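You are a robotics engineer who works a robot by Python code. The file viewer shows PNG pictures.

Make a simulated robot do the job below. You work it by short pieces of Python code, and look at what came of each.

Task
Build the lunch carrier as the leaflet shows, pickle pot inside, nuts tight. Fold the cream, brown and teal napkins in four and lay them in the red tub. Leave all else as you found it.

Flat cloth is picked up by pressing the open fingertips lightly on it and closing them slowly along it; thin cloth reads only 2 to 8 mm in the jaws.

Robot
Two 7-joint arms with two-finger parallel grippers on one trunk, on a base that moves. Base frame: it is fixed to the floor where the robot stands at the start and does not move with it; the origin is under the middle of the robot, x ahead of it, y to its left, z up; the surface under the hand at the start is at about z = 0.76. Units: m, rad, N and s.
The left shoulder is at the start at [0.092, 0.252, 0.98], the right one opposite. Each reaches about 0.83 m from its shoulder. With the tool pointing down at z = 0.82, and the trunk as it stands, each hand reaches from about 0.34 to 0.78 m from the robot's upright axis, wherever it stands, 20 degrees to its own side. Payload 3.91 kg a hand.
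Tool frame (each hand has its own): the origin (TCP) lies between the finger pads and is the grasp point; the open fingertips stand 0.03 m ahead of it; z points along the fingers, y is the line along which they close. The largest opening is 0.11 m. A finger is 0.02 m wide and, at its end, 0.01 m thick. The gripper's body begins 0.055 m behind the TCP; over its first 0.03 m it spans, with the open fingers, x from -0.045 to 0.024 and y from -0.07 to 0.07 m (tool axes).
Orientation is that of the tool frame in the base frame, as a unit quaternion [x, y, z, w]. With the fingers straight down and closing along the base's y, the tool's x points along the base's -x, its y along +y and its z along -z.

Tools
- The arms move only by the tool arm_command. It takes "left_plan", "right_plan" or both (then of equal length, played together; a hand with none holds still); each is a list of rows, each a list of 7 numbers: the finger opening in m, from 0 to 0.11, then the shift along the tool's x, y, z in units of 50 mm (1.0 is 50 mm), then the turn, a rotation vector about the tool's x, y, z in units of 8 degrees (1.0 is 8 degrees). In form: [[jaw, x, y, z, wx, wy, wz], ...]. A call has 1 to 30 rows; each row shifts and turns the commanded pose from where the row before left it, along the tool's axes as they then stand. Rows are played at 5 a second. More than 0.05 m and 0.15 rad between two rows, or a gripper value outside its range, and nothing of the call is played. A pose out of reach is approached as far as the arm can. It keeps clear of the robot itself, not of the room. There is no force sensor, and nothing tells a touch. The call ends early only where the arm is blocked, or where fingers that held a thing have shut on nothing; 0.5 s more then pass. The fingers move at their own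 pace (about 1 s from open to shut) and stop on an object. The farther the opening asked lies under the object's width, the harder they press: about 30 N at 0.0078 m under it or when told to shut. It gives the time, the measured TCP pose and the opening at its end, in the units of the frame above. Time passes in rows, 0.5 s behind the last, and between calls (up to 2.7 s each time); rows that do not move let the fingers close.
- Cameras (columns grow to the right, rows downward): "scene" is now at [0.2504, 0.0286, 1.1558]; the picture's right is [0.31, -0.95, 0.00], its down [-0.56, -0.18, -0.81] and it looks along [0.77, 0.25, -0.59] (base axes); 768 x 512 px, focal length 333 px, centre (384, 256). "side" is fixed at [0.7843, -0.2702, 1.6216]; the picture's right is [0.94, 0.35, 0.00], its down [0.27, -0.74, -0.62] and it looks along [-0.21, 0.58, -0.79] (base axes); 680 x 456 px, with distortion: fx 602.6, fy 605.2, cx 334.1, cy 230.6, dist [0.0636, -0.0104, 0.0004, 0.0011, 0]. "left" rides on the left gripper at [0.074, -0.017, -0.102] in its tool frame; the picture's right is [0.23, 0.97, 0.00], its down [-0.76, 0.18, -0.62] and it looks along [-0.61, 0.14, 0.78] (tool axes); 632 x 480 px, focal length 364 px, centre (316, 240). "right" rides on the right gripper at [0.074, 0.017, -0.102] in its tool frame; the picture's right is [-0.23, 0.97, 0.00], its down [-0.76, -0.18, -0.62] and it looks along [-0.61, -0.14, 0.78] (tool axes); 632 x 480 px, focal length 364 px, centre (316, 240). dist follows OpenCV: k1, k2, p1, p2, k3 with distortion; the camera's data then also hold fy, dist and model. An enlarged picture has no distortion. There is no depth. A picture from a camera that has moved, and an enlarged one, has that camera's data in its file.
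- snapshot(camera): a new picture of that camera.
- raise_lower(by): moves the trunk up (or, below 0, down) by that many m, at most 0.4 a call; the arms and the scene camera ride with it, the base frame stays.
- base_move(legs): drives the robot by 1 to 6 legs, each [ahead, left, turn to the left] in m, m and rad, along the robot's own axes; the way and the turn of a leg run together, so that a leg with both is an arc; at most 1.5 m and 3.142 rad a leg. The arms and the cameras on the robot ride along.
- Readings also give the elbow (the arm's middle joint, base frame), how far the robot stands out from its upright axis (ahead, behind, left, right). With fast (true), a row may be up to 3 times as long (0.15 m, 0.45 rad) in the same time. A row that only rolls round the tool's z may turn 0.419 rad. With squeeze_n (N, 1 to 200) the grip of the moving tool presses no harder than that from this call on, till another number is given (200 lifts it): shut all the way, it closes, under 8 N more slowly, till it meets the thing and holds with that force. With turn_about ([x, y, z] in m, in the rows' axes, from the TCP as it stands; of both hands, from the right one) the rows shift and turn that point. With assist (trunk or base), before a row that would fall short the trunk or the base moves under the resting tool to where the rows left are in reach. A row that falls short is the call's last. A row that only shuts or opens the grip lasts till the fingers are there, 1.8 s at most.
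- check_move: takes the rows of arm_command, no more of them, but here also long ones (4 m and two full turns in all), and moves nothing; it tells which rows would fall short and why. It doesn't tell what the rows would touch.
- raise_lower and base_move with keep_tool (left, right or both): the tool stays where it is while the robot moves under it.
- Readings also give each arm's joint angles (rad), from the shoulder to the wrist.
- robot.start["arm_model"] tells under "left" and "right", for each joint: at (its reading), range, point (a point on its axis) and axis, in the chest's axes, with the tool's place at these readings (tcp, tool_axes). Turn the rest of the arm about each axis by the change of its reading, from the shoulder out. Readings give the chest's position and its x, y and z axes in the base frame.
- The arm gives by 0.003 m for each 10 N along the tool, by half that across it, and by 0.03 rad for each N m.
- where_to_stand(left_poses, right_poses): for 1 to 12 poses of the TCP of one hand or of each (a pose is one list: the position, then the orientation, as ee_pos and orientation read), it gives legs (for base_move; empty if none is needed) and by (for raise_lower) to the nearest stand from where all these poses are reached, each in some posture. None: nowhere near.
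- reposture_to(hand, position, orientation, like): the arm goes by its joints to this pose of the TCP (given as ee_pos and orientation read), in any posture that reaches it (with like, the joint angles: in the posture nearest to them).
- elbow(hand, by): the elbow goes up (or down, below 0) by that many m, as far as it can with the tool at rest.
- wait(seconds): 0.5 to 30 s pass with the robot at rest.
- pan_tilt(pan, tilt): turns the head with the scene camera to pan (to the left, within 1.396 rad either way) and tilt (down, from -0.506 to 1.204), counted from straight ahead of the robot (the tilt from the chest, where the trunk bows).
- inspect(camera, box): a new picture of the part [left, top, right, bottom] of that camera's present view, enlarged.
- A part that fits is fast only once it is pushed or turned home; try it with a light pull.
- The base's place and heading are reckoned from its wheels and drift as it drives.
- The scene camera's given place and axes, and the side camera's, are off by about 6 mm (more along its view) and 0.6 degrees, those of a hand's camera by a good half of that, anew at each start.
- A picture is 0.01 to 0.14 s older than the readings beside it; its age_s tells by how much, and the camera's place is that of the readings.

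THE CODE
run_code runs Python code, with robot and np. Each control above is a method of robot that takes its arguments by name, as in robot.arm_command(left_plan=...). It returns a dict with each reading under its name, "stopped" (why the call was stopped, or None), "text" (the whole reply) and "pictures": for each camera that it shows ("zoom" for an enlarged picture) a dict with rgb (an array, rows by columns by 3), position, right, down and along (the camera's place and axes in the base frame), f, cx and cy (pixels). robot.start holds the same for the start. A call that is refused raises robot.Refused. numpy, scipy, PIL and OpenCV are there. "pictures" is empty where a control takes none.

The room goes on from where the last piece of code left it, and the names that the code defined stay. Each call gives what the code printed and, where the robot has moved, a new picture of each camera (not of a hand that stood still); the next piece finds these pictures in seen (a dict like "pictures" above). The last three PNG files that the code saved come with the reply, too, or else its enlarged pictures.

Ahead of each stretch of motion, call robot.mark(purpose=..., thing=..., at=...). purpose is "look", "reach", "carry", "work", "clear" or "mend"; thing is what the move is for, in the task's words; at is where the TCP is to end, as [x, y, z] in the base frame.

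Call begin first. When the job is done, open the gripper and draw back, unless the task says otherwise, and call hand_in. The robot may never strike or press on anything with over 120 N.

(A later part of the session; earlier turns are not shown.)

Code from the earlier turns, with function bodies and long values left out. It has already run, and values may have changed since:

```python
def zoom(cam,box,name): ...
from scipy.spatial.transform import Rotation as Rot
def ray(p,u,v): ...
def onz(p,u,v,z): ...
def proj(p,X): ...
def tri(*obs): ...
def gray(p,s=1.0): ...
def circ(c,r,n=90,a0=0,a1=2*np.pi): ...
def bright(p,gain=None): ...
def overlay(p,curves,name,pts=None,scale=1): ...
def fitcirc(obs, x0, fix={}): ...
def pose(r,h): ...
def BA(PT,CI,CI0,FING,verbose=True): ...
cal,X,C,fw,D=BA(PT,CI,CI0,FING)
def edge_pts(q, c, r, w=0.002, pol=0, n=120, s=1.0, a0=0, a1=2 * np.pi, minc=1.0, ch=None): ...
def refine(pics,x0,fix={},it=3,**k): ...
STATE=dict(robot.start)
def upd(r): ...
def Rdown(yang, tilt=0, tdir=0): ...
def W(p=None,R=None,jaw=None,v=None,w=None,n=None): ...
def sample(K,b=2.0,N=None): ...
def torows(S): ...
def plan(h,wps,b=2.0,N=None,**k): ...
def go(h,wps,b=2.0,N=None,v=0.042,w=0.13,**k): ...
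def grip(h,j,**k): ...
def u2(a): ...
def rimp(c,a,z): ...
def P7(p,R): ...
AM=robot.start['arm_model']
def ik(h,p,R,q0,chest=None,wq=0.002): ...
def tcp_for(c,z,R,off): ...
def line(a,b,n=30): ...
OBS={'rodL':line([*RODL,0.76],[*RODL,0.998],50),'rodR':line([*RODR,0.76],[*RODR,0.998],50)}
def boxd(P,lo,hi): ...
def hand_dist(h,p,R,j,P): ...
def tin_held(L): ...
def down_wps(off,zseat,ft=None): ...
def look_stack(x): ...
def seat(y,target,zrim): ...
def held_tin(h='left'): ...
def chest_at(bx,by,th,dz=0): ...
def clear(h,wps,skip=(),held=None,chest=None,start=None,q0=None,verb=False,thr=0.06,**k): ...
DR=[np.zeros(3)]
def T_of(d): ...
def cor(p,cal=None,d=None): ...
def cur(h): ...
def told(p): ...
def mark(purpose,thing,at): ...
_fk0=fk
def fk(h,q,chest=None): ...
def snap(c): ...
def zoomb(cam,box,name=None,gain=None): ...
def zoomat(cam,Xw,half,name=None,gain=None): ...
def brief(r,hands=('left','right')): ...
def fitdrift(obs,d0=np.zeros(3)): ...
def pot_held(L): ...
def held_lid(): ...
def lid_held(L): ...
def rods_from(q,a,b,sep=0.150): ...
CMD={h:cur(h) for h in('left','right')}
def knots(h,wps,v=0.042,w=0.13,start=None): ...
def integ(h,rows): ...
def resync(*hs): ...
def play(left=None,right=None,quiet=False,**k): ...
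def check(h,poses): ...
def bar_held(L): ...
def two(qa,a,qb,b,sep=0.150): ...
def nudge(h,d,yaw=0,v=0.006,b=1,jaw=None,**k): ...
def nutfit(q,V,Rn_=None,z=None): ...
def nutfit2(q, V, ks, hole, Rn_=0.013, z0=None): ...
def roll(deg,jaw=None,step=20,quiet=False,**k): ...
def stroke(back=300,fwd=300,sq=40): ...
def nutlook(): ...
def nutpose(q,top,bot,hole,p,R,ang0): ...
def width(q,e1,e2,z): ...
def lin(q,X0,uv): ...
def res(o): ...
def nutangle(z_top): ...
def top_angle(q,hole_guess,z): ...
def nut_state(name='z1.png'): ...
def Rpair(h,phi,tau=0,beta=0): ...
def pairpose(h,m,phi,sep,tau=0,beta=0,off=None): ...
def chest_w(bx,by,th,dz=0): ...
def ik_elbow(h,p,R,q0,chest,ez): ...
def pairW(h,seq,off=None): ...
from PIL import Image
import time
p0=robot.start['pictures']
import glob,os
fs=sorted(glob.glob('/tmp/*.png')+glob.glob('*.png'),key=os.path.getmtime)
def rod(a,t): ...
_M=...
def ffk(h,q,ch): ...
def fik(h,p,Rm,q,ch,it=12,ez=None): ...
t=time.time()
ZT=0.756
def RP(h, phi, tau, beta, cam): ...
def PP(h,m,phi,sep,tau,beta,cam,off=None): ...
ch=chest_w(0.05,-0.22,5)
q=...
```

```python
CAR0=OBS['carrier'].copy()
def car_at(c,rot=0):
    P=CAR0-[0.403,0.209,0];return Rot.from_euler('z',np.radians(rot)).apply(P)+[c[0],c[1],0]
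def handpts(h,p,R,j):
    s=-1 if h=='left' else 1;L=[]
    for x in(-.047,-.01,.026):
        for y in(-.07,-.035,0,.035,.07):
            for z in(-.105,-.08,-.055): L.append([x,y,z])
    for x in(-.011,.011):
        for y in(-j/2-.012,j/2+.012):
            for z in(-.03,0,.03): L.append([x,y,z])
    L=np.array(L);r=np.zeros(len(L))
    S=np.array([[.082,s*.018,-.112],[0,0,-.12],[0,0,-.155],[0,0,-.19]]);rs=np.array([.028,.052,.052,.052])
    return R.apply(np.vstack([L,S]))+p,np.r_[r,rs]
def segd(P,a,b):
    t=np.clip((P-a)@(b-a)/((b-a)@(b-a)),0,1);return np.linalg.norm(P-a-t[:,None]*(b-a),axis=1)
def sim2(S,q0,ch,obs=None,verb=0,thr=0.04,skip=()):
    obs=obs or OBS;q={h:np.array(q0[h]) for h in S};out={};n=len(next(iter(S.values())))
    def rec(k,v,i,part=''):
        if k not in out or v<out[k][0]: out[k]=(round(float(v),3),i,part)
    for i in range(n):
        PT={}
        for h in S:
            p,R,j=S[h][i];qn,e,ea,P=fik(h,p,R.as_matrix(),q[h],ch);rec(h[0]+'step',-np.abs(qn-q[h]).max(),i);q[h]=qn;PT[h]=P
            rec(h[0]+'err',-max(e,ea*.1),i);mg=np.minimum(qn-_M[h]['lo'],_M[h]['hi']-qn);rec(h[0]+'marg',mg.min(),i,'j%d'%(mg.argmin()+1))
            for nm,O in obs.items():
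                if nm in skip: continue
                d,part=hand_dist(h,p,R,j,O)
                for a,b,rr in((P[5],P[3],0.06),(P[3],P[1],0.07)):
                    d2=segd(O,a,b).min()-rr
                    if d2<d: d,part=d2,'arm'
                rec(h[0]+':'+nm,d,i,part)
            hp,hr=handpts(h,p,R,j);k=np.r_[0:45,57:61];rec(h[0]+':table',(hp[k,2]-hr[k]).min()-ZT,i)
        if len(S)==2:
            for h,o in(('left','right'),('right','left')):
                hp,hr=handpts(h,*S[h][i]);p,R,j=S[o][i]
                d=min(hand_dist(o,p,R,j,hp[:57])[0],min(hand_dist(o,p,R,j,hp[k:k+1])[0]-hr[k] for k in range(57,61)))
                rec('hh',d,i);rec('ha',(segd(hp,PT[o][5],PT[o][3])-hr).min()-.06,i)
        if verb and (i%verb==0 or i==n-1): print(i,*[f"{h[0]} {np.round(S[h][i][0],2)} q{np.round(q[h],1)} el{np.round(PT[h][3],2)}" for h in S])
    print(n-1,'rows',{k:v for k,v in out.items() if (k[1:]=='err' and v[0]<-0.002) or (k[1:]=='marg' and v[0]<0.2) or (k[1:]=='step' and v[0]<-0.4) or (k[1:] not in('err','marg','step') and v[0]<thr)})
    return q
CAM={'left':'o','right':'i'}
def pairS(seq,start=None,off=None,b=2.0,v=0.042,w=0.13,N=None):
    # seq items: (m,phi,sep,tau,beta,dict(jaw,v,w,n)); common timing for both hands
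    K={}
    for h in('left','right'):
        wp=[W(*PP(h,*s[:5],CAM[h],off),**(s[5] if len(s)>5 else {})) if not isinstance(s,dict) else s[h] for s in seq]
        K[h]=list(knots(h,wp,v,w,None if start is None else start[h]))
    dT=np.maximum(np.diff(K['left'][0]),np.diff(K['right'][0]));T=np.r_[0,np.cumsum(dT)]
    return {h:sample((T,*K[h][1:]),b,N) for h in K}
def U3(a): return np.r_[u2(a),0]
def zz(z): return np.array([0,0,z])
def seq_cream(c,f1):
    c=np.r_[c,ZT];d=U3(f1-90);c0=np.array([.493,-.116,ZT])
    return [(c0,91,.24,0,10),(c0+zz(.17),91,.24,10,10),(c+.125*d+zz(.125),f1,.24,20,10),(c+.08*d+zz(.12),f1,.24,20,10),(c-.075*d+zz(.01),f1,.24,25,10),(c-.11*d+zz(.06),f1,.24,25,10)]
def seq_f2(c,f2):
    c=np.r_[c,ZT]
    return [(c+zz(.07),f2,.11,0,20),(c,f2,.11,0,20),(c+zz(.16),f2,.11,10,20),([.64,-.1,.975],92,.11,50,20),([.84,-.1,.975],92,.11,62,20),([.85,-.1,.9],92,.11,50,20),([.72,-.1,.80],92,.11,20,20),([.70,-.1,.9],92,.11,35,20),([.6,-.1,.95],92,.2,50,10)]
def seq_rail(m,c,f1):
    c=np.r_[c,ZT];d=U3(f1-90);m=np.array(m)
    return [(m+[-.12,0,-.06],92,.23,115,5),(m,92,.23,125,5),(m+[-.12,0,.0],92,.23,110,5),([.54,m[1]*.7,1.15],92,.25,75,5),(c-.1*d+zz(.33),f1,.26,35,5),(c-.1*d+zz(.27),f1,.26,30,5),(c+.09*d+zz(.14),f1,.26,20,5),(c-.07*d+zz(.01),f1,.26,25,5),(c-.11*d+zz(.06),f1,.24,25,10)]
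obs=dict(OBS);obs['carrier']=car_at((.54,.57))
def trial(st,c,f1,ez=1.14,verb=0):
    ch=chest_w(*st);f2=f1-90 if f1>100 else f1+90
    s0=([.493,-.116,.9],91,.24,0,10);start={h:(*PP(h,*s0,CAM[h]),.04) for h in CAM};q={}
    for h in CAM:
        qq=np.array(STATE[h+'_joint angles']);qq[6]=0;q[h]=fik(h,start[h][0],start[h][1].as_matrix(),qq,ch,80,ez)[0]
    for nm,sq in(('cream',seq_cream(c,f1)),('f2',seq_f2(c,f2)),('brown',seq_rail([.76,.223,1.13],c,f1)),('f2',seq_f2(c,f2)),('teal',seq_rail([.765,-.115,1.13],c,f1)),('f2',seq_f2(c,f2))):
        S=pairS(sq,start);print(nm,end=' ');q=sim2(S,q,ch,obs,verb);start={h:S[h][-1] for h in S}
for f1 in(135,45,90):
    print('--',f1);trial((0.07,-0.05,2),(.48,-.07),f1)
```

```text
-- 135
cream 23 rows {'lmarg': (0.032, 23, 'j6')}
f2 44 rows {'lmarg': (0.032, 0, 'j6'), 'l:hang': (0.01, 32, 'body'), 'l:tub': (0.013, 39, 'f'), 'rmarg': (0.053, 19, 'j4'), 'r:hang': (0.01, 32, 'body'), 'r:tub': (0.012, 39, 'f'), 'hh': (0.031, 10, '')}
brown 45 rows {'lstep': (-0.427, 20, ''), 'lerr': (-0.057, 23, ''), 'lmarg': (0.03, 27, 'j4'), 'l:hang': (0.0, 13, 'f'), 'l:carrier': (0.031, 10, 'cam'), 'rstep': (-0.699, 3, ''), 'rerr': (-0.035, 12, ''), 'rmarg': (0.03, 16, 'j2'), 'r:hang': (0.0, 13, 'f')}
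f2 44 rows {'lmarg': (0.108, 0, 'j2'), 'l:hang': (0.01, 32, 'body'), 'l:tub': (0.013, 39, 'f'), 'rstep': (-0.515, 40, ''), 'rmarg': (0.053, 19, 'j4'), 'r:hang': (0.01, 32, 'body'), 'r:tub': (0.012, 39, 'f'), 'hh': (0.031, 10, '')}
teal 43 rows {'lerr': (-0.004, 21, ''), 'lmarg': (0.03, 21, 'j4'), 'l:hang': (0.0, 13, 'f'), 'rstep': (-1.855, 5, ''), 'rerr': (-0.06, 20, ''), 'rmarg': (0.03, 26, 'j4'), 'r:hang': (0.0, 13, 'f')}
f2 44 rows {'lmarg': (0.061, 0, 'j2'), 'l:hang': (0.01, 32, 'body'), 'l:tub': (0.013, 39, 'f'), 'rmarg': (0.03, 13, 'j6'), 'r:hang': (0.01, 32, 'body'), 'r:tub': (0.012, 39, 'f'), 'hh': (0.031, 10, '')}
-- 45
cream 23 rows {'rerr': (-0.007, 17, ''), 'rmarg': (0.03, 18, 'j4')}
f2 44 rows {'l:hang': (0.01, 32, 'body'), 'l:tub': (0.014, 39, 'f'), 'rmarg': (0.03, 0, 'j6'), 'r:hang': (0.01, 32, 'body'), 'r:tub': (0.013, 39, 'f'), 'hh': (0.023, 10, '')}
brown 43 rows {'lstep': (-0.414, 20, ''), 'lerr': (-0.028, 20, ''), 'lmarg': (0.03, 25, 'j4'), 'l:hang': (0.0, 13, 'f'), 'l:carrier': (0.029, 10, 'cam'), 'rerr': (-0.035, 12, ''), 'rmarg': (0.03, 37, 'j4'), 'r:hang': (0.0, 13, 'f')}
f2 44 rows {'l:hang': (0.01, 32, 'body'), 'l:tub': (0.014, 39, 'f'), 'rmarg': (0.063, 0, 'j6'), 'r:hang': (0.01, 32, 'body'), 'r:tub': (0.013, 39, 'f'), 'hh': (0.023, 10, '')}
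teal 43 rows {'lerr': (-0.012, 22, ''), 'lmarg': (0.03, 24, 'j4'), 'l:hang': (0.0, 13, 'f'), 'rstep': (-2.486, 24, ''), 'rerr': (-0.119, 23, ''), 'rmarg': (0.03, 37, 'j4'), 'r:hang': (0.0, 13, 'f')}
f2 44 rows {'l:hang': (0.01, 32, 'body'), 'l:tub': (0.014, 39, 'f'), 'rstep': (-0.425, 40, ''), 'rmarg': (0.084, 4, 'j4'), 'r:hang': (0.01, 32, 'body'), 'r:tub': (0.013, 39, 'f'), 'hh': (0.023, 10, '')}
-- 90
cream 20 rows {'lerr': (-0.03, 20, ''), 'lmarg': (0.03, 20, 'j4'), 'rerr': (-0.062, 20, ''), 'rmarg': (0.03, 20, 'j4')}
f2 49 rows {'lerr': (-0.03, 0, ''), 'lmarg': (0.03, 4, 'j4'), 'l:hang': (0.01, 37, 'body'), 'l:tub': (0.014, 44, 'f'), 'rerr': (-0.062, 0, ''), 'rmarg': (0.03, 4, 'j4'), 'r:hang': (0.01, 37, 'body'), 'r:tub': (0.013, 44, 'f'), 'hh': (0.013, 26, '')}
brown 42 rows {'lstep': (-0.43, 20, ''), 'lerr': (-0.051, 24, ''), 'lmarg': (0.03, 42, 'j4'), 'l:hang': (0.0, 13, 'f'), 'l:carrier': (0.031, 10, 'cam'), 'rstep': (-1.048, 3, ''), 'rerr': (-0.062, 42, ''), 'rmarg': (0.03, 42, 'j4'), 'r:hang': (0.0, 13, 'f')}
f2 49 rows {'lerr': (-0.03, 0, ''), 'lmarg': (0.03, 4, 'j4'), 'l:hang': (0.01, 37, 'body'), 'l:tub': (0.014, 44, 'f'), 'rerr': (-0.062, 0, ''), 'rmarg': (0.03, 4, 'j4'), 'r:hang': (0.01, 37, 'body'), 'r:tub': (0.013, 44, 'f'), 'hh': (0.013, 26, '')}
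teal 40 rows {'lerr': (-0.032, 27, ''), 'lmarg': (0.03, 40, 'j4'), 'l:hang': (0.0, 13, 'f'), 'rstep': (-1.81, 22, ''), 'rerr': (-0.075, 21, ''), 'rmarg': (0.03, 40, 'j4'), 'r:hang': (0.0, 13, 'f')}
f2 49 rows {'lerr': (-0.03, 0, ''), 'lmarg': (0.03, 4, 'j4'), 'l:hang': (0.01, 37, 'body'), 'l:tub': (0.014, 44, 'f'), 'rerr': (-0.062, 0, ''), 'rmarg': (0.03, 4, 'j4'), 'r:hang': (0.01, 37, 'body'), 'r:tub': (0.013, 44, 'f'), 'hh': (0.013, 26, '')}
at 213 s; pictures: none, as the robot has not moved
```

```python
def seq_cream(c,f1,b=0):
    c=np.r_[c,ZT];d=U3(f1-90);c0=np.array([.493,-.116,ZT])
    return [(c0,91,.24,0,b),(c0+zz(.17),91,.24,10,b),(c+.125*d+zz(.125),f1,.24,20,b),(c+.08*d+zz(.12),f1,.24,20,b),(c-.065*d+zz(.01),f1,.24,20,b),(c-.09*d+zz(.06),f1,.24,15,b)]
def seq_f2(c,f2,b=18):
    c=np.r_[c,ZT]
    return [(c+zz(.07),f2,.11,0,b),(c,f2,.11,0,b),(c+zz(.16),f2,.11,10,b),([.64,-.1,.97],92,.11,55,b),([.83,-.1,.97],92,.11,70,b),([.84,-.1,.9],92,.11,55,b),([.72,-.1,.80],92,.11,20,b),([.71,-.1,.88],92,.11,35,b),([.6,-.1,.95],92,.2,50,10)]
def seq_rail(m,c,f1):
    c=np.r_[c,ZT];d=U3(f1-90);m=np.array(m)
    return [(m+[-.1,0,-.06],92,.23,115,0),(m,92,.23,125,0),(m+[-.12,0,.0],92,.23,100,0),([.55,m[1]*.7,1.15],92,.25,50,0),(c-.1*d+zz(.32),f1,.26,10,0),(c-.1*d+zz(.27),f1,.26,10,0),(c+.09*d+zz(.14),f1,.26,15,0),(c-.065*d+zz(.01),f1,.26,20,0),(c-.09*d+zz(.06),f1,.24,15,0)]
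def trial(st,c,f1,ez=1.14,verb=0,parts=('cream','f2','teal','f2')):
    ch=chest_w(*st);f2=f1-90 if f1>100 else f1+90
    s0=([.493,-.116,.9],91,.24,0,0);start={h:(*PP(h,*s0,CAM[h]),.04) for h in CAM};q={}
    for h in CAM:
        qq=np.array(STATE[h+'_joint angles']);qq[6]=0;q[h]=fik(h,start[h][0],start[h][1].as_matrix(),qq,ch,80,ez)[0]
    for nm in parts:
        sq={'cream':seq_cream(c,f1),'f2':seq_f2(c,f2),'teal':seq_rail([.765,-.115,1.13],c,f1)}[nm]
        S=pairS(sq,start);print(nm,end=' ');q=sim2(S,q,ch,obs,verb,thr=0.012,skip=('hang',) if nm=='teal' else ());start={h:S[h][-1] for h in S}
for f1 in(135,150,45,30):
  for c in((.49,-.11),(.50,-.03)):
    print('--',f1,c);trial((0.05,-0.1,2),c,f1)
```

```text
-- 135 (0.49, -0.11)
cream 22 rows {}
f2 45 rows {'rmarg': (0.048, 32, 'j5'), 'hh': (0.007, 9, '')}
teal 44 rows {'lmarg': (0.03, 27, 'j6'), 'rstep': (-0.557, 3, ''), 'rerr': (-0.044, 11, ''), 'rmarg': (0.03, 23, 'j1')}
f2 45 rows {'rmarg': (0.03, 31, 'j5'), 'hh': (0.007, 9, '')}
-- 135 (0.5, -0.03)
cream 23 rows {'lmarg': (0.187, 23, 'j4')}
f2 45 rows {'lmarg': (0.187, 0, 'j4'), 'rmarg': (0.044, 32, 'j5'), 'hh': (0.007, 9, '')}
teal 44 rows {'lmarg': (0.047, 27, 'j6'), 'rstep': (-0.522, 3, ''), 'rerr': (-0.044, 11, ''), 'rmarg': (0.03, 23, 'j1')}
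f2 45 rows {'lmarg': (0.171, 0, 'j6'), 'rmarg': (0.03, 31, 'j5'), 'hh': (0.007, 9, '')}
-- 150 (0.49, -0.11)
cream 24 rows {}
f2 44 rows {'rmarg': (0.05, 30, 'j5'), 'hh': (0.007, 9, '')}
teal 46 rows {'lmarg': (0.05, 28, 'j6'), 'rstep': (-0.475, 3, ''), 'rerr': (-0.044, 12, ''), 'rmarg': (0.03, 17, 'j3')}
f2 44 rows {'rmarg': (0.03, 30, 'j5'), 'hh': (0.007, 9, '')}
-- 150 (0.5, -0.03)
cream 24 rows {}
f2 44 rows {'rmarg': (0.047, 30, 'j5'), 'hh': (0.007, 9, '')}
teal 46 rows {'lmarg': (0.049, 28, 'j6'), 'rstep': (-0.489, 3, ''), 'rerr': (-0.044, 12, ''), 'rmarg': (0.03, 23, 'j1')}
f2 44 rows {'rmarg': (0.03, 30, 'j5'), 'hh': (0.007, 9, '')}
-- 45 (0.49, -0.11)
cream 23 rows {'rmarg': (0.193, 23, 'j6')}
f2 45 rows {'rmarg': (0.058, 31, 'j5'), 'hh': (0.0, 8, '')}
teal 45 rows {'rstep': (-0.557, 3, ''), 'rerr': (-0.044, 12, ''), 'rmarg': (0.03, 24, 'j1')}
f2 45 rows {'rmarg': (0.03, 31, 'j5'), 'hh': (0.0, 8, '')}
-- 45 (0.5, -0.03)
cream 23 rows {}
f2 45 rows {'lmarg': (0.191, 19, 'j4'), 'rmarg': (0.059, 31, 'j5'), 'hh': (0.0, 8, '')}
teal 45 rows {'rstep': (-0.582, 3, ''), 'rerr': (-0.044, 12, ''), 'rmarg': (0.03, 24, 'j1')}
f2 45 rows {'lmarg': (0.191, 19, 'j4'), 'rmarg': (0.03, 31, 'j5'), 'hh': (0.0, 8, '')}
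-- 30 (0.49, -0.11)
cream 24 rows {}
f2 44 rows {'rmarg': (0.052, 30, 'j5'), 'hh': (-0.0, 9, '')}
teal 46 rows {'rstep': (-0.671, 3, ''), 'rerr': (-0.044, 11, ''), 'rmarg': (0.03, 24, 'j1')}
f2 44 rows {'rmarg': (0.03, 30, 'j5'), 'hh': (-0.0, 9, '')}
-- 30 (0.5, -0.03)
cream 24 rows {}
f2 44 rows {'rmarg': (0.053, 30, 'j5'), 'hh': (-0.0, 9, '')}
teal 46 rows {'rstep': (-0.677, 3, ''), 'rerr': (-0.044, 11, ''), 'rmarg': (0.03, 44, 'j2')}
f2 44 rows {'rmarg': (0.03, 30, 'j5'), 'hh': (-0.0, 9, '')}
at 213 s; pictures: none, as the robot has not moved
```

```python
CAM={'left':'o','right':'o'}
QN=np.array([2.05,0.5,-2.1,1.8,1.5,-0.85,0])
def trial(st,c,f1,ez=1.14,verb=0,parts=('cream','f2','teal','f2')):
    ch=chest_w(*st);f2=f1-90 if f1>100 else f1+90
    s0=([.493,-.116,.9],91,.24,0,0);start={h:(*PP(h,*s0,CAM[h]),.04) for h in CAM};q={}
    for h in CAM: q[h]=fik(h,start[h][0],start[h][1].as_matrix(),QN,ch,80,ez)[0]
    for nm in parts:
        sq={'cream':seq_cream(c,f1),'f2':seq_f2(c,f2,12),'teal':seq_rail([.765,-.115,1.13],c,f1)}[nm]
        S=pairS(sq,start);print(nm,end=' ');q=sim2(S,q,ch,obs,verb,thr=0.012,skip=('hang',) if nm=='teal' else ());start={h:S[h][-1] for h in S}
for f1 in(135,45):
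  for c in((.49,-.11),(.50,-.03)):
    print('--',f1,c);trial((0.05,-0.1,2),c,f1)
trial((0.05,-0.1,2),(.49,-.08),140,verb=4,parts=('cream','f2','teal'))
```

```text
-- 135 (0.49, -0.11)
cream 22 rows {}
f2 45 rows {}
teal 44 rows {'lmarg': (0.03, 26, 'j6'), 'rmarg': (0.143, 19, 'j4')}
f2 45 rows {}
-- 135 (0.5, -0.03)
cream 23 rows {'lmarg': (0.187, 23, 'j4')}
f2 45 rows {'lmarg': (0.187, 0, 'j4')}
teal 44 rows {'lmarg': (0.03, 26, 'j6'), 'rmarg': (0.143, 19, 'j4')}
f2 45 rows {'lmarg': (0.162, 0, 'j6')}
-- 45 (0.49, -0.11)
cream 23 rows {'rmarg': (0.193, 23, 'j6')}
f2 45 rows {'rmarg': (0.193, 0, 'j6')}
teal 45 rows {'rmarg': (0.03, 26, 'j6')}
f2 45 rows {'rmarg': (0.191, 0, 'j6')}
-- 45 (0.5, -0.03)
cream 23 rows {}
f2 45 rows {}
teal 45 rows {'rmarg': (0.03, 26, 'j6')}
f2 45 rows {}
cream 0 l [0.49 0.   0.93] q[ 2.1  0.5 -1.6  1.9  1.6 -1.5 -0.2] el[0.41 0.3  1.14] r [ 0.5  -0.24  0.93] q[ 2.1  0.7 -1.6  2.   1.6 -1.5 -0.2] el[ 0.41 -0.53  1.14]
4 l [0.49 0.   0.81] q[ 1.9  0.5 -1.8  1.8  1.3 -1.3 -0.2] el[0.41 0.29 1.08] r [ 0.49 -0.24  0.81] q[ 1.9  0.7 -1.8  2.   1.3 -1.3 -0.2] el[ 0.41 -0.52  1.08]
8 l [0.49 0.01 0.93] q[ 2.1  0.5 -1.7  2.1  1.4 -1.5 -0. ] el[0.41 0.31 1.15] r [ 0.49 -0.23  0.93] q[ 2.1  0.7 -1.7  2.2  1.4 -1.5 -0.1] el[ 0.4  -0.54  1.14]
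12 l [0.48 0.05 0.93] q[ 2.1  0.6 -1.7  2.2  1.3 -1.6  0.4] el[0.4  0.32 1.15] r [ 0.58 -0.15  0.93] q[ 2.   0.5 -1.6  1.8  1.4 -1.3 -0.6] el[ 0.44 -0.47  1.14]
16 l [0.45 0.06 0.9 ] q[ 2.   0.6 -1.8  2.2  1.3 -1.7  0.9] el[0.4  0.32 1.13] r [ 0.64 -0.09  0.9 ] q[ 2.   0.3 -1.6  1.5  1.4 -1.2 -1.2] el[ 0.45 -0.41  1.11]
20 l [ 0.37 -0.04  0.82] q[ 1.8  0.2 -1.9  2.1  1.1 -1.7  1.3] el[0.43 0.2  1.06] r [ 0.55 -0.19  0.82] q[ 1.8  0.7 -1.8  1.9  1.1 -1.  -1.1] el[ 0.41 -0.52  1.08]
23 l [ 0.34 -0.08  0.84] q[ 1.8  0.1 -1.8  2.2  1.2 -1.8  1.4] el[0.43 0.16 1.05] r [ 0.52 -0.23  0.84] q[ 1.9  0.8 -1.8  2.   1.2 -1.1 -1.1] el[ 0.39 -0.55  1.1 ]
23 rows {}
f2 0 l [ 0.34 -0.08  0.84] q[ 1.8  0.1 -1.8  2.2  1.2 -1.8  1.4] el[0.43 0.16 1.05] r [ 0.52 -0.23  0.84] q[ 1.9  0.8 -1.8  2.   1.2 -1.1 -1.1] el[ 0.39 -0.55  1.1 ]
4 l [ 0.38 -0.07  0.85] q[ 1.9  0.2 -1.8  2.2  1.2 -1.6  0.8] el[0.43 0.22 1.08] r [ 0.5  -0.21  0.85] q[ 1.9  0.7 -1.7  2.1  1.2 -1.2 -0.6] el[ 0.4  -0.53  1.09]
8 l [ 0.45 -0.05  0.85] q[ 1.9  0.4 -1.8  2.   1.3 -1.3  0.1] el[0.42 0.26 1.09] r [ 0.48 -0.17  0.85] q[ 1.8  0.6 -1.7  2.1  1.2 -1.3  0. ] el[ 0.41 -0.51  1.07]
12 l [ 0.51 -0.04  0.85] q[ 1.9  0.4 -1.7  1.8  1.5 -1.3 -0.8] el[0.42 0.28 1.1 ] r [ 0.46 -0.14  0.85] q[ 1.8  0.5 -1.6  2.1  1.1 -1.4  0.6] el[ 0.42 -0.48  1.05]
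16 l [ 0.53 -0.03  0.82] q[ 1.9  0.4 -1.7  1.6  1.6 -1.2 -1.1] el[0.42 0.27 1.08] r [ 0.45 -0.13  0.82] q[ 1.7  0.5 -1.6  2.1  1.  -1.4  0.8] el[ 0.42 -0.46  1.03]
20 l [ 0.54 -0.03  0.95] q[ 2.   0.5 -1.6  1.9  1.6 -1.2 -0.9] el[0.4  0.31 1.14] r [ 0.47 -0.13  0.95] q[ 1.9  0.4 -1.5  2.2  1.2 -1.7  0.8] el[ 0.45 -0.44  1.11]
24 l [ 0.58 -0.04  0.97] q[ 2.1  0.6 -1.6  2.   1.  -1.1 -0.4] el[0.4  0.32 1.14] r [ 0.55 -0.15  0.97] q[ 2.   0.5 -1.6  2.2  0.8 -1.5  0.4] el[ 0.44 -0.47  1.13]
28 l [ 0.64 -0.04  0.99] q[ 2.   0.5 -1.7  1.9  0.5 -1.2  0. ] el[0.41 0.29 1.12] r [ 0.64 -0.16  0.99] q[ 2.1  0.6 -1.7  2.   0.5 -1.1  0. ] el[ 0.42 -0.5   1.14]
32 l [ 0.79 -0.04  0.97] q[ 1.9  0.3 -1.7  1.3  0.3 -0.8 -0.1] el[0.43 0.23 1.09] r [ 0.8  -0.16  0.97] q[ 2.   0.4 -1.7  1.4  0.3 -0.7 -0. ] el[ 0.44 -0.45  1.11]
36 l [ 0.77 -0.04  0.88] q[ 1.9  0.2 -1.7  1.1  1.  -0.8 -0.4] el[0.43 0.21 1.09] r [ 0.77 -0.16  0.88] q[ 2.   0.3 -1.9  1.2  1.1 -0.7 -0.4] el[ 0.45 -0.42  1.12]
40 l [ 0.7  -0.04  0.87] q[ 1.9  0.3 -1.7  1.4  1.1 -1.  -0.4] el[0.43 0.24 1.1 ] r [ 0.7  -0.16  0.87] q[ 2.1  0.4 -1.9  1.5  1.2 -0.8 -0.4] el[ 0.45 -0.44  1.14]
44 l [ 0.59 -0.    0.96] q[ 2.1  0.6 -1.8  2.1  0.6 -1.2  0.1] el[0.4  0.33 1.14] r [ 0.59 -0.2   0.96] q[ 2.2  0.7 -2.   2.2  0.6 -1.1  0.2] el[ 0.4  -0.53  1.18]
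45 l [0.57 0.   0.97] q[ 2.1  0.6 -1.8  2.2  0.6 -1.3  0.2] el[0.39 0.33 1.15] r [ 0.58 -0.21  0.97] q[ 2.2  0.7 -2.   2.2  0.6 -1.2  0.2] el[ 0.4  -0.54  1.18]
45 rows {}
teal 0 l [0.57 0.   0.97] q[ 2.1  0.6 -1.8  2.2  0.6 -1.3  0.2] el[0.39 0.33 1.15] r [ 0.58 -0.21  0.97] q[ 2.2  0.7 -2.   2.2  0.6 -1.2  0.2] el[ 0.4  -0.54  1.18]
4 l [0.6 0.  1. ] q[ 2.1  0.5 -1.9  2.2  0.1 -1.5  0.3] el[0.4  0.32 1.13] r [ 0.6  -0.21  1.  ] q[ 2.2  0.7 -2.   2.3  0.1 -1.4  0.3] el[ 0.4  -0.53  1.16]
8 l [0.62 0.   1.04] q[ 2.   0.4 -2.   2.  -0.4 -1.7  0.4] el[0.42 0.28 1.12] r [ 0.63 -0.23  1.04] q[ 2.1  0.6 -2.1  2.1 -0.5 -1.6  0.4] el[ 0.42 -0.51  1.13]
12 l [ 0.71 -0.    1.1 ] q[ 2.1  0.3 -2.   1.6 -0.6 -1.6  0.5] el[0.43 0.25 1.13] r [ 0.72 -0.23  1.1 ] q[ 2.1  0.5 -2.1  1.7 -0.7 -1.5  0.6] el[ 0.43 -0.48  1.14]
16 l [0.62 0.   1.13] q[ 2.2  0.5 -1.9  2.1 -0.2 -1.7  0.2] el[0.41 0.29 1.17] r [ 0.62 -0.23  1.13] q[ 2.3  0.7 -2.   2.2 -0.2 -1.6  0.3] el[ 0.4  -0.53  1.19]
20 l [0.56 0.03 1.15] q[ 2.3  0.6 -1.5  2.3  0.6 -1.7  0.1] el[0.39 0.33 1.21] r [ 0.57 -0.22  1.15] q[ 2.4  0.7 -1.7  2.4  0.7 -1.6  0.1] el[ 0.39 -0.53  1.24]
24 l [0.49 0.03 1.16] q[ 2.4  0.5 -1.3  2.2  1.3 -1.9  0.2] el[0.39 0.31 1.24] r [ 0.53 -0.21  1.16] q[ 2.5  0.7 -1.5  2.2  1.3 -1.5 -0.2] el[ 0.37 -0.53  1.26]
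28 l [ 0.4  -0.03  1.13] q[ 2.4  0.3 -1.3  2.2  1.7 -2.   0.9] el[0.41 0.23 1.26] r [ 0.53 -0.23  1.13] q[ 2.4  0.8 -1.5  2.1  1.6 -1.5 -0.8] el[ 0.37 -0.55  1.24]
32 l [ 0.33 -0.07  1.07] q[ 2.3  0.1 -1.3  2.2  1.9 -1.8  1.4] el[0.43 0.18 1.23] r [ 0.52 -0.24  1.07] q[ 2.3  0.8 -1.5  2.   1.8 -1.5 -1.2] el[ 0.38 -0.55  1.21]
36 l [0.4  0.02 0.97] q[ 2.1  0.5 -1.6  2.3  1.5 -1.8  1.1] el[0.41 0.29 1.16] r [ 0.6  -0.15  0.97] q[ 2.1  0.5 -1.6  1.7  1.6 -1.3 -1.2] el[ 0.44 -0.46  1.17]
40 l [0.4  0.02 0.87] q[ 1.9  0.4 -1.8  2.3  1.2 -1.7  1.1] el[0.42 0.27 1.1 ] r [ 0.6  -0.15  0.87] q[ 2.   0.5 -1.7  1.7  1.4 -1.1 -1.2] el[ 0.44 -0.47  1.11]
44 l [ 0.34 -0.07  0.83] q[ 1.8  0.1 -1.8  2.2  1.2 -1.8  1.4] el[0.43 0.17 1.05] r [ 0.53 -0.23  0.83] q[ 1.9  0.8 -1.8  2.   1.2 -1.  -1.1] el[ 0.39 -0.55  1.1 ]
45 l [ 0.34 -0.08  0.84] q[ 1.8  0.1 -1.8  2.2  1.2 -1.8  1.4] el[0.43 0.16 1.05] r [ 0.52 -0.23  0.84] q[ 2.   0.8 -1.8  2.   1.2 -1.1 -1.1] el[ 0.39 -0.55  1.11]
45 rows {'lmarg': (0.03, 26, 'j6'), 'rmarg': (0.143, 19, 'j4')}
at 213 s; pictures: none, as the robot has not moved
```

```python
obs['carrier']=car_at((.49,.54))
def trial(st,c,f1,ez=1.14,verb=0,parts=('cream','f2','brown','f2','teal','f2')):
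    ch=chest_w(*st);f2=f1-90 if f1>100 else f1+90
    s0=([.493,-.116,.9],91,.24,0,0);start={h:(*PP(h,*s0,CAM[h]),.04) for h in CAM};q={}
    for h in CAM: q[h]=fik(h,start[h][0],start[h][1].as_matrix(),QN,ch,80,ez)[0]
    for nm in parts:
        sq={'cream':seq_cream(c,f1),'f2':seq_f2(c,f2,12),'teal':seq_rail([.765,-.115,1.13],c,f1),'brown':seq_rail([.76,.223,1.13],c,f1)}[nm]
        S=pairS(sq,start);print(nm,end=' ');q=sim2(S,q,ch,obs,verb,thr=0.03,skip=('hang','tub') );start={h:S[h][-1] for h in S}
for st in((0.09,-0.1,13),(0.08,-0.06,10),(0.07,-0.1,15),(0.08,-0.03,5)):
    print('--',st);trial(st,(.50,-.05),140)
```

```text
-- (0.09, -0.1, 13)
cream 23 rows {'rmarg': (0.042, 8, 'j4')}
f2 45 rows {'rerr': (-0.016, 45, ''), 'rmarg': (0.03, 45, 'j4')}
brown 46 rows {'lmarg': (0.064, 30, 'j1'), 'rerr': (-0.124, 32, ''), 'rmarg': (0.03, 46, 'j2'), 'ha': (0.01, 46, '')}
f2 45 rows {'lmarg': (0.148, 0, 'j2'), 'rerr': (-0.043, 19, ''), 'rmarg': (0.03, 45, 'j4'), 'ha': (0.01, 0, '')}
teal 45 rows {'lmarg': (0.03, 25, 'j1'), 'rerr': (-0.125, 31, ''), 'rmarg': (0.03, 45, 'j2'), 'ha': (0.01, 45, '')}
f2 45 rows {'lmarg': (0.137, 0, 'j2'), 'rerr': (-0.043, 19, ''), 'rmarg': (0.03, 45, 'j4'), 'ha': (0.01, 0, '')}
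-- (0.08, -0.06, 10)
cream 23 rows {'rmarg': (0.082, 8, 'j4')}
f2 45 rows {'rerr': (-0.006, 45, ''), 'rmarg': (0.03, 45, 'j4')}
brown 46 rows {'lmarg': (0.03, 44, 'j2'), 'rerr': (-0.006, 0, ''), 'rmarg': (0.03, 2, 'j4')}
f2 45 rows {'lmarg': (0.063, 0, 'j2'), 'rerr': (-0.006, 45, ''), 'rmarg': (0.03, 45, 'j4')}
teal 45 rows {'lmarg': (0.03, 43, 'j2'), 'rerr': (-0.039, 18, ''), 'rmarg': (0.03, 23, 'j4')}
f2 45 rows {'lmarg': (0.063, 0, 'j2'), 'rerr': (-0.006, 45, ''), 'rmarg': (0.03, 45, 'j4')}
-- (0.07, -0.1, 15)
cream 23 rows {'rmarg': (0.076, 8, 'j4')}
f2 45 rows {'rerr': (-0.008, 45, ''), 'rmarg': (0.03, 45, 'j4')}
brown 46 rows {'lmarg': (0.08, 30, 'j1'), 'rerr': (-0.008, 0, ''), 'rmarg': (0.03, 1, 'j4')}
f2 45 rows {'lstep': (-0.416, 34, ''), 'lmarg': (0.141, 0, 'j2'), 'rerr': (-0.008, 45, ''), 'rmarg': (0.03, 45, 'j4')}
teal 45 rows {'lmarg': (0.037, 27, 'j1'), 'rerr': (-0.036, 18, ''), 'rmarg': (0.03, 22, 'j4')}
f2 45 rows {'lstep': (-0.427, 34, ''), 'lmarg': (0.121, 0, 'j2'), 'rerr': (-0.008, 45, ''), 'rmarg': (0.03, 45, 'j4')}
-- (0.08, -0.03, 5)
cream 23 rows {'rmarg': (0.141, 8, 'j4')}
f2 45 rows {'rmarg': (0.065, 45, 'j4')}
brown 46 rows {'lmarg': (0.03, 44, 'j2'), 'l:carrier': (0.026, 12, 'arm'), 'rmarg': (0.03, 19, 'j6')}
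f2 45 rows {'lmarg': (0.06, 0, 'j2'), 'rmarg': (0.03, 19, 'j6')}
teal 45 rows {'lmarg': (0.03, 11, 'j3'), 'rerr': (-0.027, 19, ''), 'rmarg': (0.03, 22, 'j4')}
f2 45 rows {'lmarg': (0.081, 0, 'j2'), 'rmarg': (0.065, 45, 'j4')}
at 213 s; pictures: none, as the robot has not moved
```

```python
s=cor(snap('scene'));print(np.round(s['position'],3),np.round(s['along'],3),np.degrees(np.arcsin(-s['along'][2])))
def truebase():
    x,y,t=STATE['robot x, y, heading'];R,tt=T_of(DR[-1]);p=R.apply([x,y,0])+tt;return np.array([p[0],p[1],t+DR[-1][2]])
B0=truebase();B1=np.array([0.05,-0.1,np.radians(2)]);print(B0)
def rebase(p,R,Ba,Bb):
    Rz=Rot.from_euler('z',Bb[2]-Ba[2]);return Rz.apply(np.array(p)-[Ba[0],Ba[1],0])+[Bb[0],Bb[1],0],Rz*R
HND=np.array([0.4025,0.208,1.028])
pL,RL=rebase(HND+[-.01,0,.075],Rdown(7,8,7),B1,B0);print(pL)
p,R=CMD['left'];zt_=R.apply([0,0,1])
wL=[W(jaw=0.045,n=1.5),W(p-0.05*zt_,v=0.025),W([0.345,0.385,0.90],Rdown(15,30,-70)),W([0.26,0.39,1.02],Rdown(32,12,-30)),W(pL,RL,0.05)]
p,R=CMD['right']
wR=[W(jaw=0.033,n=1.5),W(p+[0,0,0.03],v=0.015),W(p+[0,-0.002,0.075],v=0.025),W(p+[0.02,-0.03,0.085],jaw=0.04,v=0.02)]
ch0=chest_w(B0[0],B0[1],np.degrees(B0[2]-DR[-1][2]))
Rw,tw=T_of(DR[-1]);ch0=(Rw.apply(STATE['chest position'])+tw,Rw.as_matrix()@np.array(STATE['chest axes']).T)
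def chest_at(B,B0=None):
    B0=truebase() if B0 is None else B0;Rw,tw=T_of(DR[-1]);c=Rw.apply(STATE['chest position'])+tw;Rm=Rot.from_matrix(Rw.as_matrix()@np.array(STATE['chest axes']).T)
    p,R=rebase(c,Rm,B0,B);return p,R.as_matrix()
SL=sample(knots('left',wL));SR=sample(knots('right',wR));print(len(SL),len(SR))
SR=SR+[SR[-1]]*(len(SL)-len(SR))
q=sim2({'left':SL,'right':SR},{h:STATE[h+'_joint angles'] for h in CAM},ch0,verb=2)
ch1=chest_at(B1)
# sweep of the turn
for t in np.linspace(0,1,7):
    B=B0+(B1-B0)*t;c=chest_at(B)
    sim2({h:[(*rebase(S[-1][0],S[-1][1],B0,B),.05)] for h,S in(('left',SL),('right',SR))},q,c,thr=0.06)
st=(*rebase(pL,RL,B0,B1),0.05)
wH=[W(HND+[0,0,.005],Rdown(7)),W(HND+[0,0,.03]),W([.47,.45,1.063]),W([.50,.545,1.05]),W([.50,.545,1.033]),W([.50,.545,1.09]),W([.47,.35,1.09],Rdown(5,0,0)),W(*PP('left',[.493,-.116,.85],91,.24,0,0,'o'))]
qq=sim2({'left':sample(knots('left',wH,start=st))},q,ch1,verb=3,skip=('carrier',),thr=.1)
```

```text
[0.265 0.028 1.309] [ 0.559  0.396 -0.728] 46.760007635067254
[ 0.1073 -0.0949  0.7007]
[0.1864 0.3589 1.103 ]
15 10
0 l [0.39 0.3  0.79] q[ 1.8  0.6 -1.7  1.5  2.1 -1.1 -1.6] el[0.09 0.45 1.05] r [0.41 0.14 1.01] q[ 2.4  0.3 -1.7  2.  -1.3  1.4  1. ] el[ 0.6  -0.1   1.25]
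2 l [0.39 0.3  0.8 ] q[ 1.8  0.6 -1.7  1.5  2.1 -1.1 -1.6] el[0.09 0.45 1.05] r [0.41 0.14 1.01] q[ 2.4  0.3 -1.7  2.  -1.3  1.4  1. ] el[ 0.6  -0.1   1.25]
4 l [0.39 0.33 0.83] q[ 1.8  0.7 -1.7  1.5  2.1 -1.2 -1.6] el[0.08 0.46 1.07] r [0.41 0.14 1.04] q[ 2.4  0.3 -1.7  2.  -1.2  1.4  1. ] el[ 0.6  -0.11  1.26]
6 l [0.36 0.37 0.88] q[ 1.9  0.8 -1.7  1.7  2.1 -1.2 -1.4] el[0.03 0.47 1.11] r [0.42 0.14 1.08] q[ 2.5  0.3 -1.7  2.  -1.1  1.5  1. ] el[ 0.59 -0.12  1.28]
8 l [0.32 0.39 0.94] q[ 2.1  1.  -1.8  1.9  1.9 -1.2 -1.1] el[-0.03  0.48  1.15] r [0.43 0.11 1.09] q[ 2.5  0.4 -1.6  2.  -1.1  1.5  1. ] el[ 0.6  -0.14  1.28]
10 l [0.27 0.39 1.01] q[ 2.3  1.1 -1.8  2.1  1.8 -1.4 -0.8] el[-0.07  0.47  1.18] r [0.43 0.11 1.1 ] q[ 2.5  0.4 -1.6  2.  -1.1  1.5  1. ] el[ 0.6  -0.15  1.28]
12 l [0.22 0.37 1.07] q[ 2.5  1.2 -1.7  2.3  1.9 -1.6 -0.5] el[-0.1   0.46  1.2 ] r [0.43 0.11 1.1 ] q[ 2.5  0.4 -1.6  2.  -1.1  1.5  1. ] el[ 0.6  -0.15  1.28]
14 l [0.19 0.36 1.1 ] q[ 2.6  1.2 -1.7  2.3  1.9 -1.7 -0.3] el[-0.11  0.45  1.22] r [0.43 0.11 1.1 ] q[ 2.5  0.4 -1.6  2.  -1.1  1.5  1. ] el[ 0.6  -0.15  1.28]
14 rows {'lmarg': (0.17, 14, 'j4'), 'l:carrier': (0.0, 0, 'f'), 'r:carrier': (0.0, 0, 'f')}
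0 rows {'lmarg': (0.17, 0, 'j4'), 'r:carrier': (0.054, 0, 'f')}
0 rows {'lmarg': (0.17, 0, 'j4')}
0 rows {'lmarg': (0.17, 0, 'j4')}
0 rows {'lmarg': (0.17, 0, 'j4')}
0 rows {'lmarg': (0.17, 0, 'j4')}
0 rows {'lmarg': (0.17, 0, 'j4'), 'l:carrier': (0.043, 0, 'f')}
0 rows {'lmarg': (0.17, 0, 'j4'), 'l:carrier': (0.047, 0, 'f')}
0 l [0.39 0.21 1.1 ] q[ 2.6  1.2 -1.7  2.3  1.9 -1.7 -0.3] el[0.22 0.46 1.22]
3 l [0.4  0.22 1.05] q[ 2.5  1.2 -1.7  2.3  1.9 -1.7 -0.4] el[0.22 0.46 1.2 ]
6 l [0.43 0.32 1.06] q[ 2.5  1.4 -1.8  2.1  1.8 -1.8 -0.8] el[0.18 0.48 1.18]
9 l [0.47 0.44 1.06] q[ 2.5  1.4 -1.8  1.7  1.7 -1.8 -1.2] el[0.17 0.48 1.17]
12 l [0.5  0.54 1.05] q[ 2.5  1.3 -1.8  1.2  1.6 -1.8 -1.6] el[0.2  0.48 1.18]
15 l [0.49 0.48 1.09] q[ 2.5  1.3 -1.8  1.4  1.7 -1.9 -1.4] el[0.2  0.48 1.19]
18 l [0.47 0.36 1.09] q[ 2.5  1.3 -1.7  1.8  1.8 -1.8 -1. ] el[0.2  0.47 1.19]
21 l [0.48 0.26 1.03] q[ 2.4  1.2 -1.8  2.   1.8 -1.6 -0.7] el[0.24 0.46 1.19]
24 l [0.48 0.15 0.97] q[ 2.3  0.9 -1.8  2.1  1.7 -1.5 -0.4] el[0.32 0.41 1.19]
27 l [0.49 0.05 0.91] q[ 2.2  0.6 -1.9  2.   1.6 -1.3 -0.2] el[0.39 0.33 1.17]
29 l [0.49 0.   0.88] q[ 2.1  0.5 -1.9  1.9  1.6 -1.3 -0.1] el[0.41 0.29 1.15]
29 rows {'lmarg': (0.132, 16, 'j6'), 'l:wallL': (0.083, 13, 'cam')}
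at 213 s; pictures: none, as the robot has not moved
```

```python
mark('clear','lunch carrier',pL)
rl=plan('left',wL,N=14);rr=plan('right',wR,N=14)
r=play(left=rl,right=rr)
print(np.round(STATE['left_joint angles'],2),np.round(STATE['right_joint angles'],2),STATE['left_elbow'],STATE['right_elbow'],STATE['stands out'])
```

```text
t=216.5 stopped=None
 left p=[0.1861 0.3588 1.1031] yang=45.1 z=[ 0.101  0.1   -0.99 ] w=0.0505
   q=[2.599, 1.218, -1.599, 2.346, 1.927, -1.738, -0.335] elbow=[-0.117, 0.45, 1.212]
 right p=[0.4319 0.1066 1.0968] yang=-15.6 z=[ 0.005  0.004 -1.   ] w=0.0404
   q=[2.545, 0.44, -1.63, 2.011, -1.094, 1.524, 0.953] elbow=[0.603, -0.1431, 1.287]
   meas-cmd mm [-0.4 -0.1  0.1] rot [ 0.002 -0.003 -0.002]
   meas-cmd mm [-2.  -1.8  1. ] rot [ 0.004 -0.005  0.007]
[ 2.6   1.22 -1.6   2.35  1.93 -1.74 -0.34] [ 2.54  0.44 -1.63  2.01 -1.09  1.52  0.95] [-0.117, 0.45, 1.212] [0.603, -0.1431, 1.287] [0.47, 0.29, 0.62, 0.42]
at 217 s; pictures: scene, right, left, side
```

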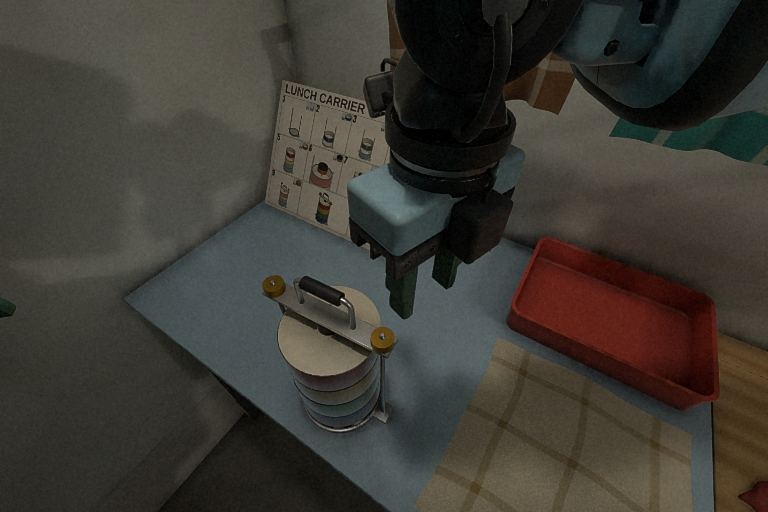

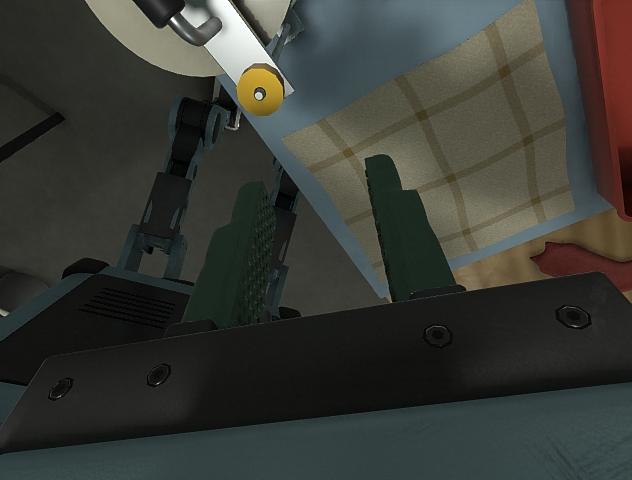

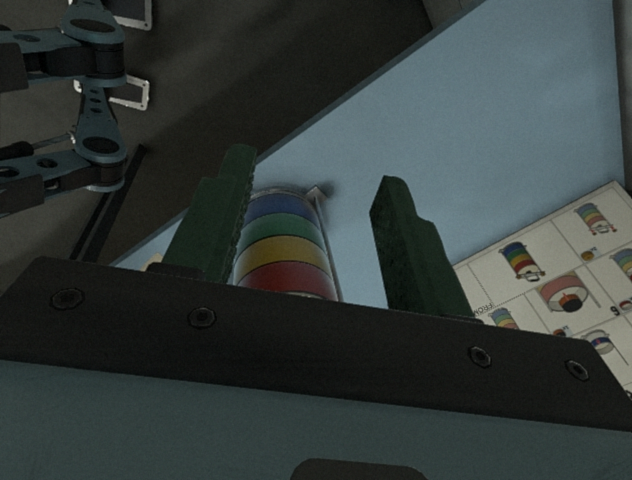

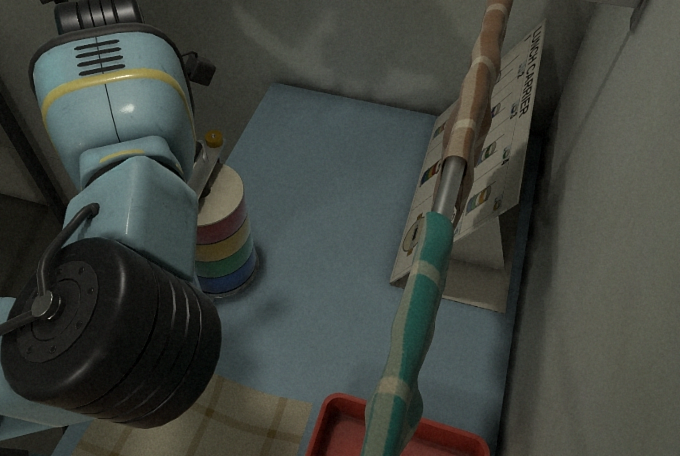

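```python
za=zoomb('scene',[240,250,420,370],'z1.png');zb=zoomb('scene',[400,220,768,465],'z2.png')
pr=snap('right');Image.fromarray(bright(pr)).resize((1264,960),Image.LANCZOS).save('z3.png')
for k in ['x11','x12','x13','x21','x22','napFL']: print(k,np.round(proj(cor(zb),X[k])[0],1))
print(np.round(proj(cor(za),HND),1),za['rgb'].shape)
```

```text
x11 [159.6 559.8]
x12 [215.6 425.7]
x13 [257.  318.2]
x21 [314.7 665.8]
x22 [361.  507.7]
napFL [204.3 245.4]
[[341.8 168.8]] (512, 768, 3)
at 217 s; pictures: z1.png, z2.png, z3.png
```

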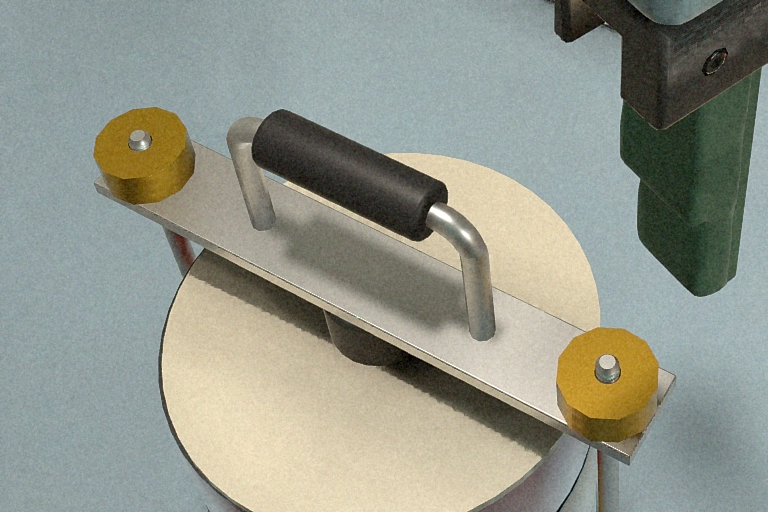

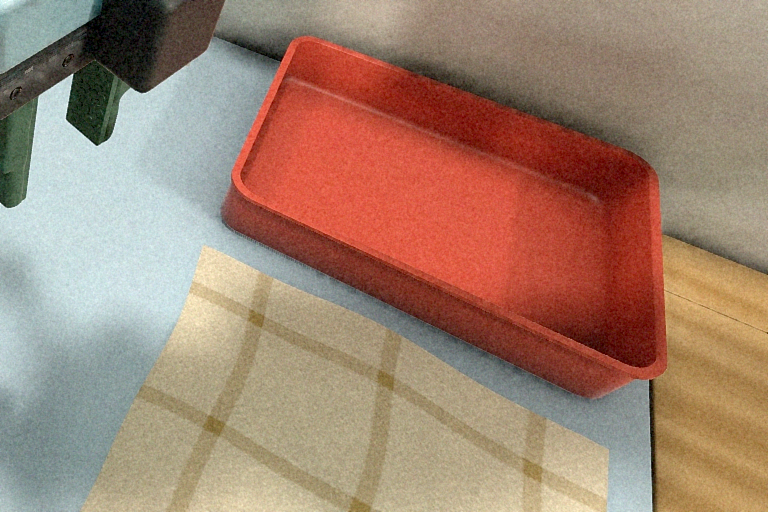

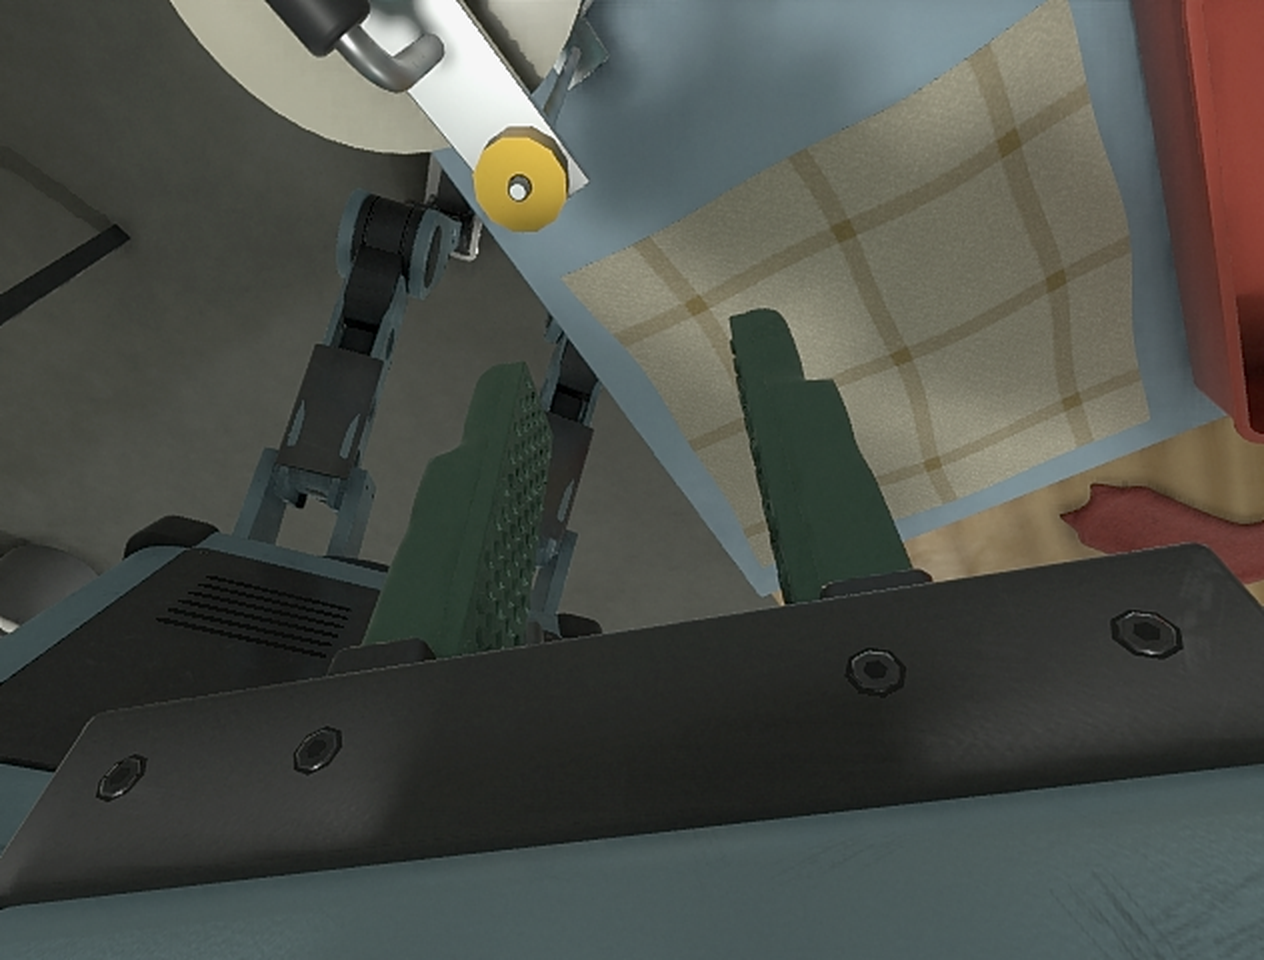

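```python
c=cor(zb)
X['napFR']=onz(c,609,447,0.757);X['x33']=onz(c,531,470,0.757);X['x23']=onz(c,386,380,0.757);print(X['napFR'],X['x33'],X['x23'])
def leg_to(B):
    B0=truebase();d=Rot.from_euler('z',-B0[2]).apply([B[0]-B0[0],B[1]-B0[1],0])[:2];th=B[2]-B0[2]
    if abs(th)<1e-4: return [float(d[0]),float(d[1]),0.0]
    s,cc=np.sin(th)/th,(1-np.cos(th))/th;a=np.linalg.solve([[s,-cc],[cc,s]],d);return [round(float(a[0]),4),round(float(a[1]),4),round(float(th),4)]
leg=leg_to(B1);print(leg)
mark('reach','lunch carrier',HND+[-.01,0,.075])
r=upd(robot.base_move(legs=[leg]));print(r['text']);resync();print(truebase())
```

```text
[ 0.6524 -0.265   0.757 ] [ 0.6032 -0.2207  0.757 ] [ 0.6099 -0.1221  0.757 ]
[-0.0564, 0.0162, -0.6658]
clock: 218.8
left_ee_pos: [0.3886, 0.21, 1.1024]
left_orientation: [0.661, 0.747, 0.055, 0.046]
left_width: 0.0505
left_joint angles: [2.601, 1.215, -1.6, 2.347, 1.927, -1.74, -0.333]
left_elbow: [0.2139, 0.465, 1.2131]
right_ee_pos: [0.4264, -0.1399, 1.0966]
right_orientation: [0.95, 0.311, 0.002, 0.001]
right_width: 0.0404
right_joint angles: [2.545, 0.44, -1.63, 2.011, -1.094, 1.524, 0.953]
right_elbow: [0.4028, -0.4479, 1.2871]
trunk travel left (down, up): [-0.4, 0.114]
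robot x, y, heading: [0.0503, -0.0974, 0.04]
stands out: [0.47, 0.29, 0.62, 0.42]
chest position: [0.0957, -0.0929, 1.1458]
chest axes: [[0.892, 0.0347, -0.4507], [-0.039, 0.9992, -0.0003], [0.4504, 0.0178, 0.8927]]
head pan, tilt: [-0.079, 0.82]
[ 0.0511 -0.0968  0.0267]
at 219 s; pictures: scene, right, left, side
```

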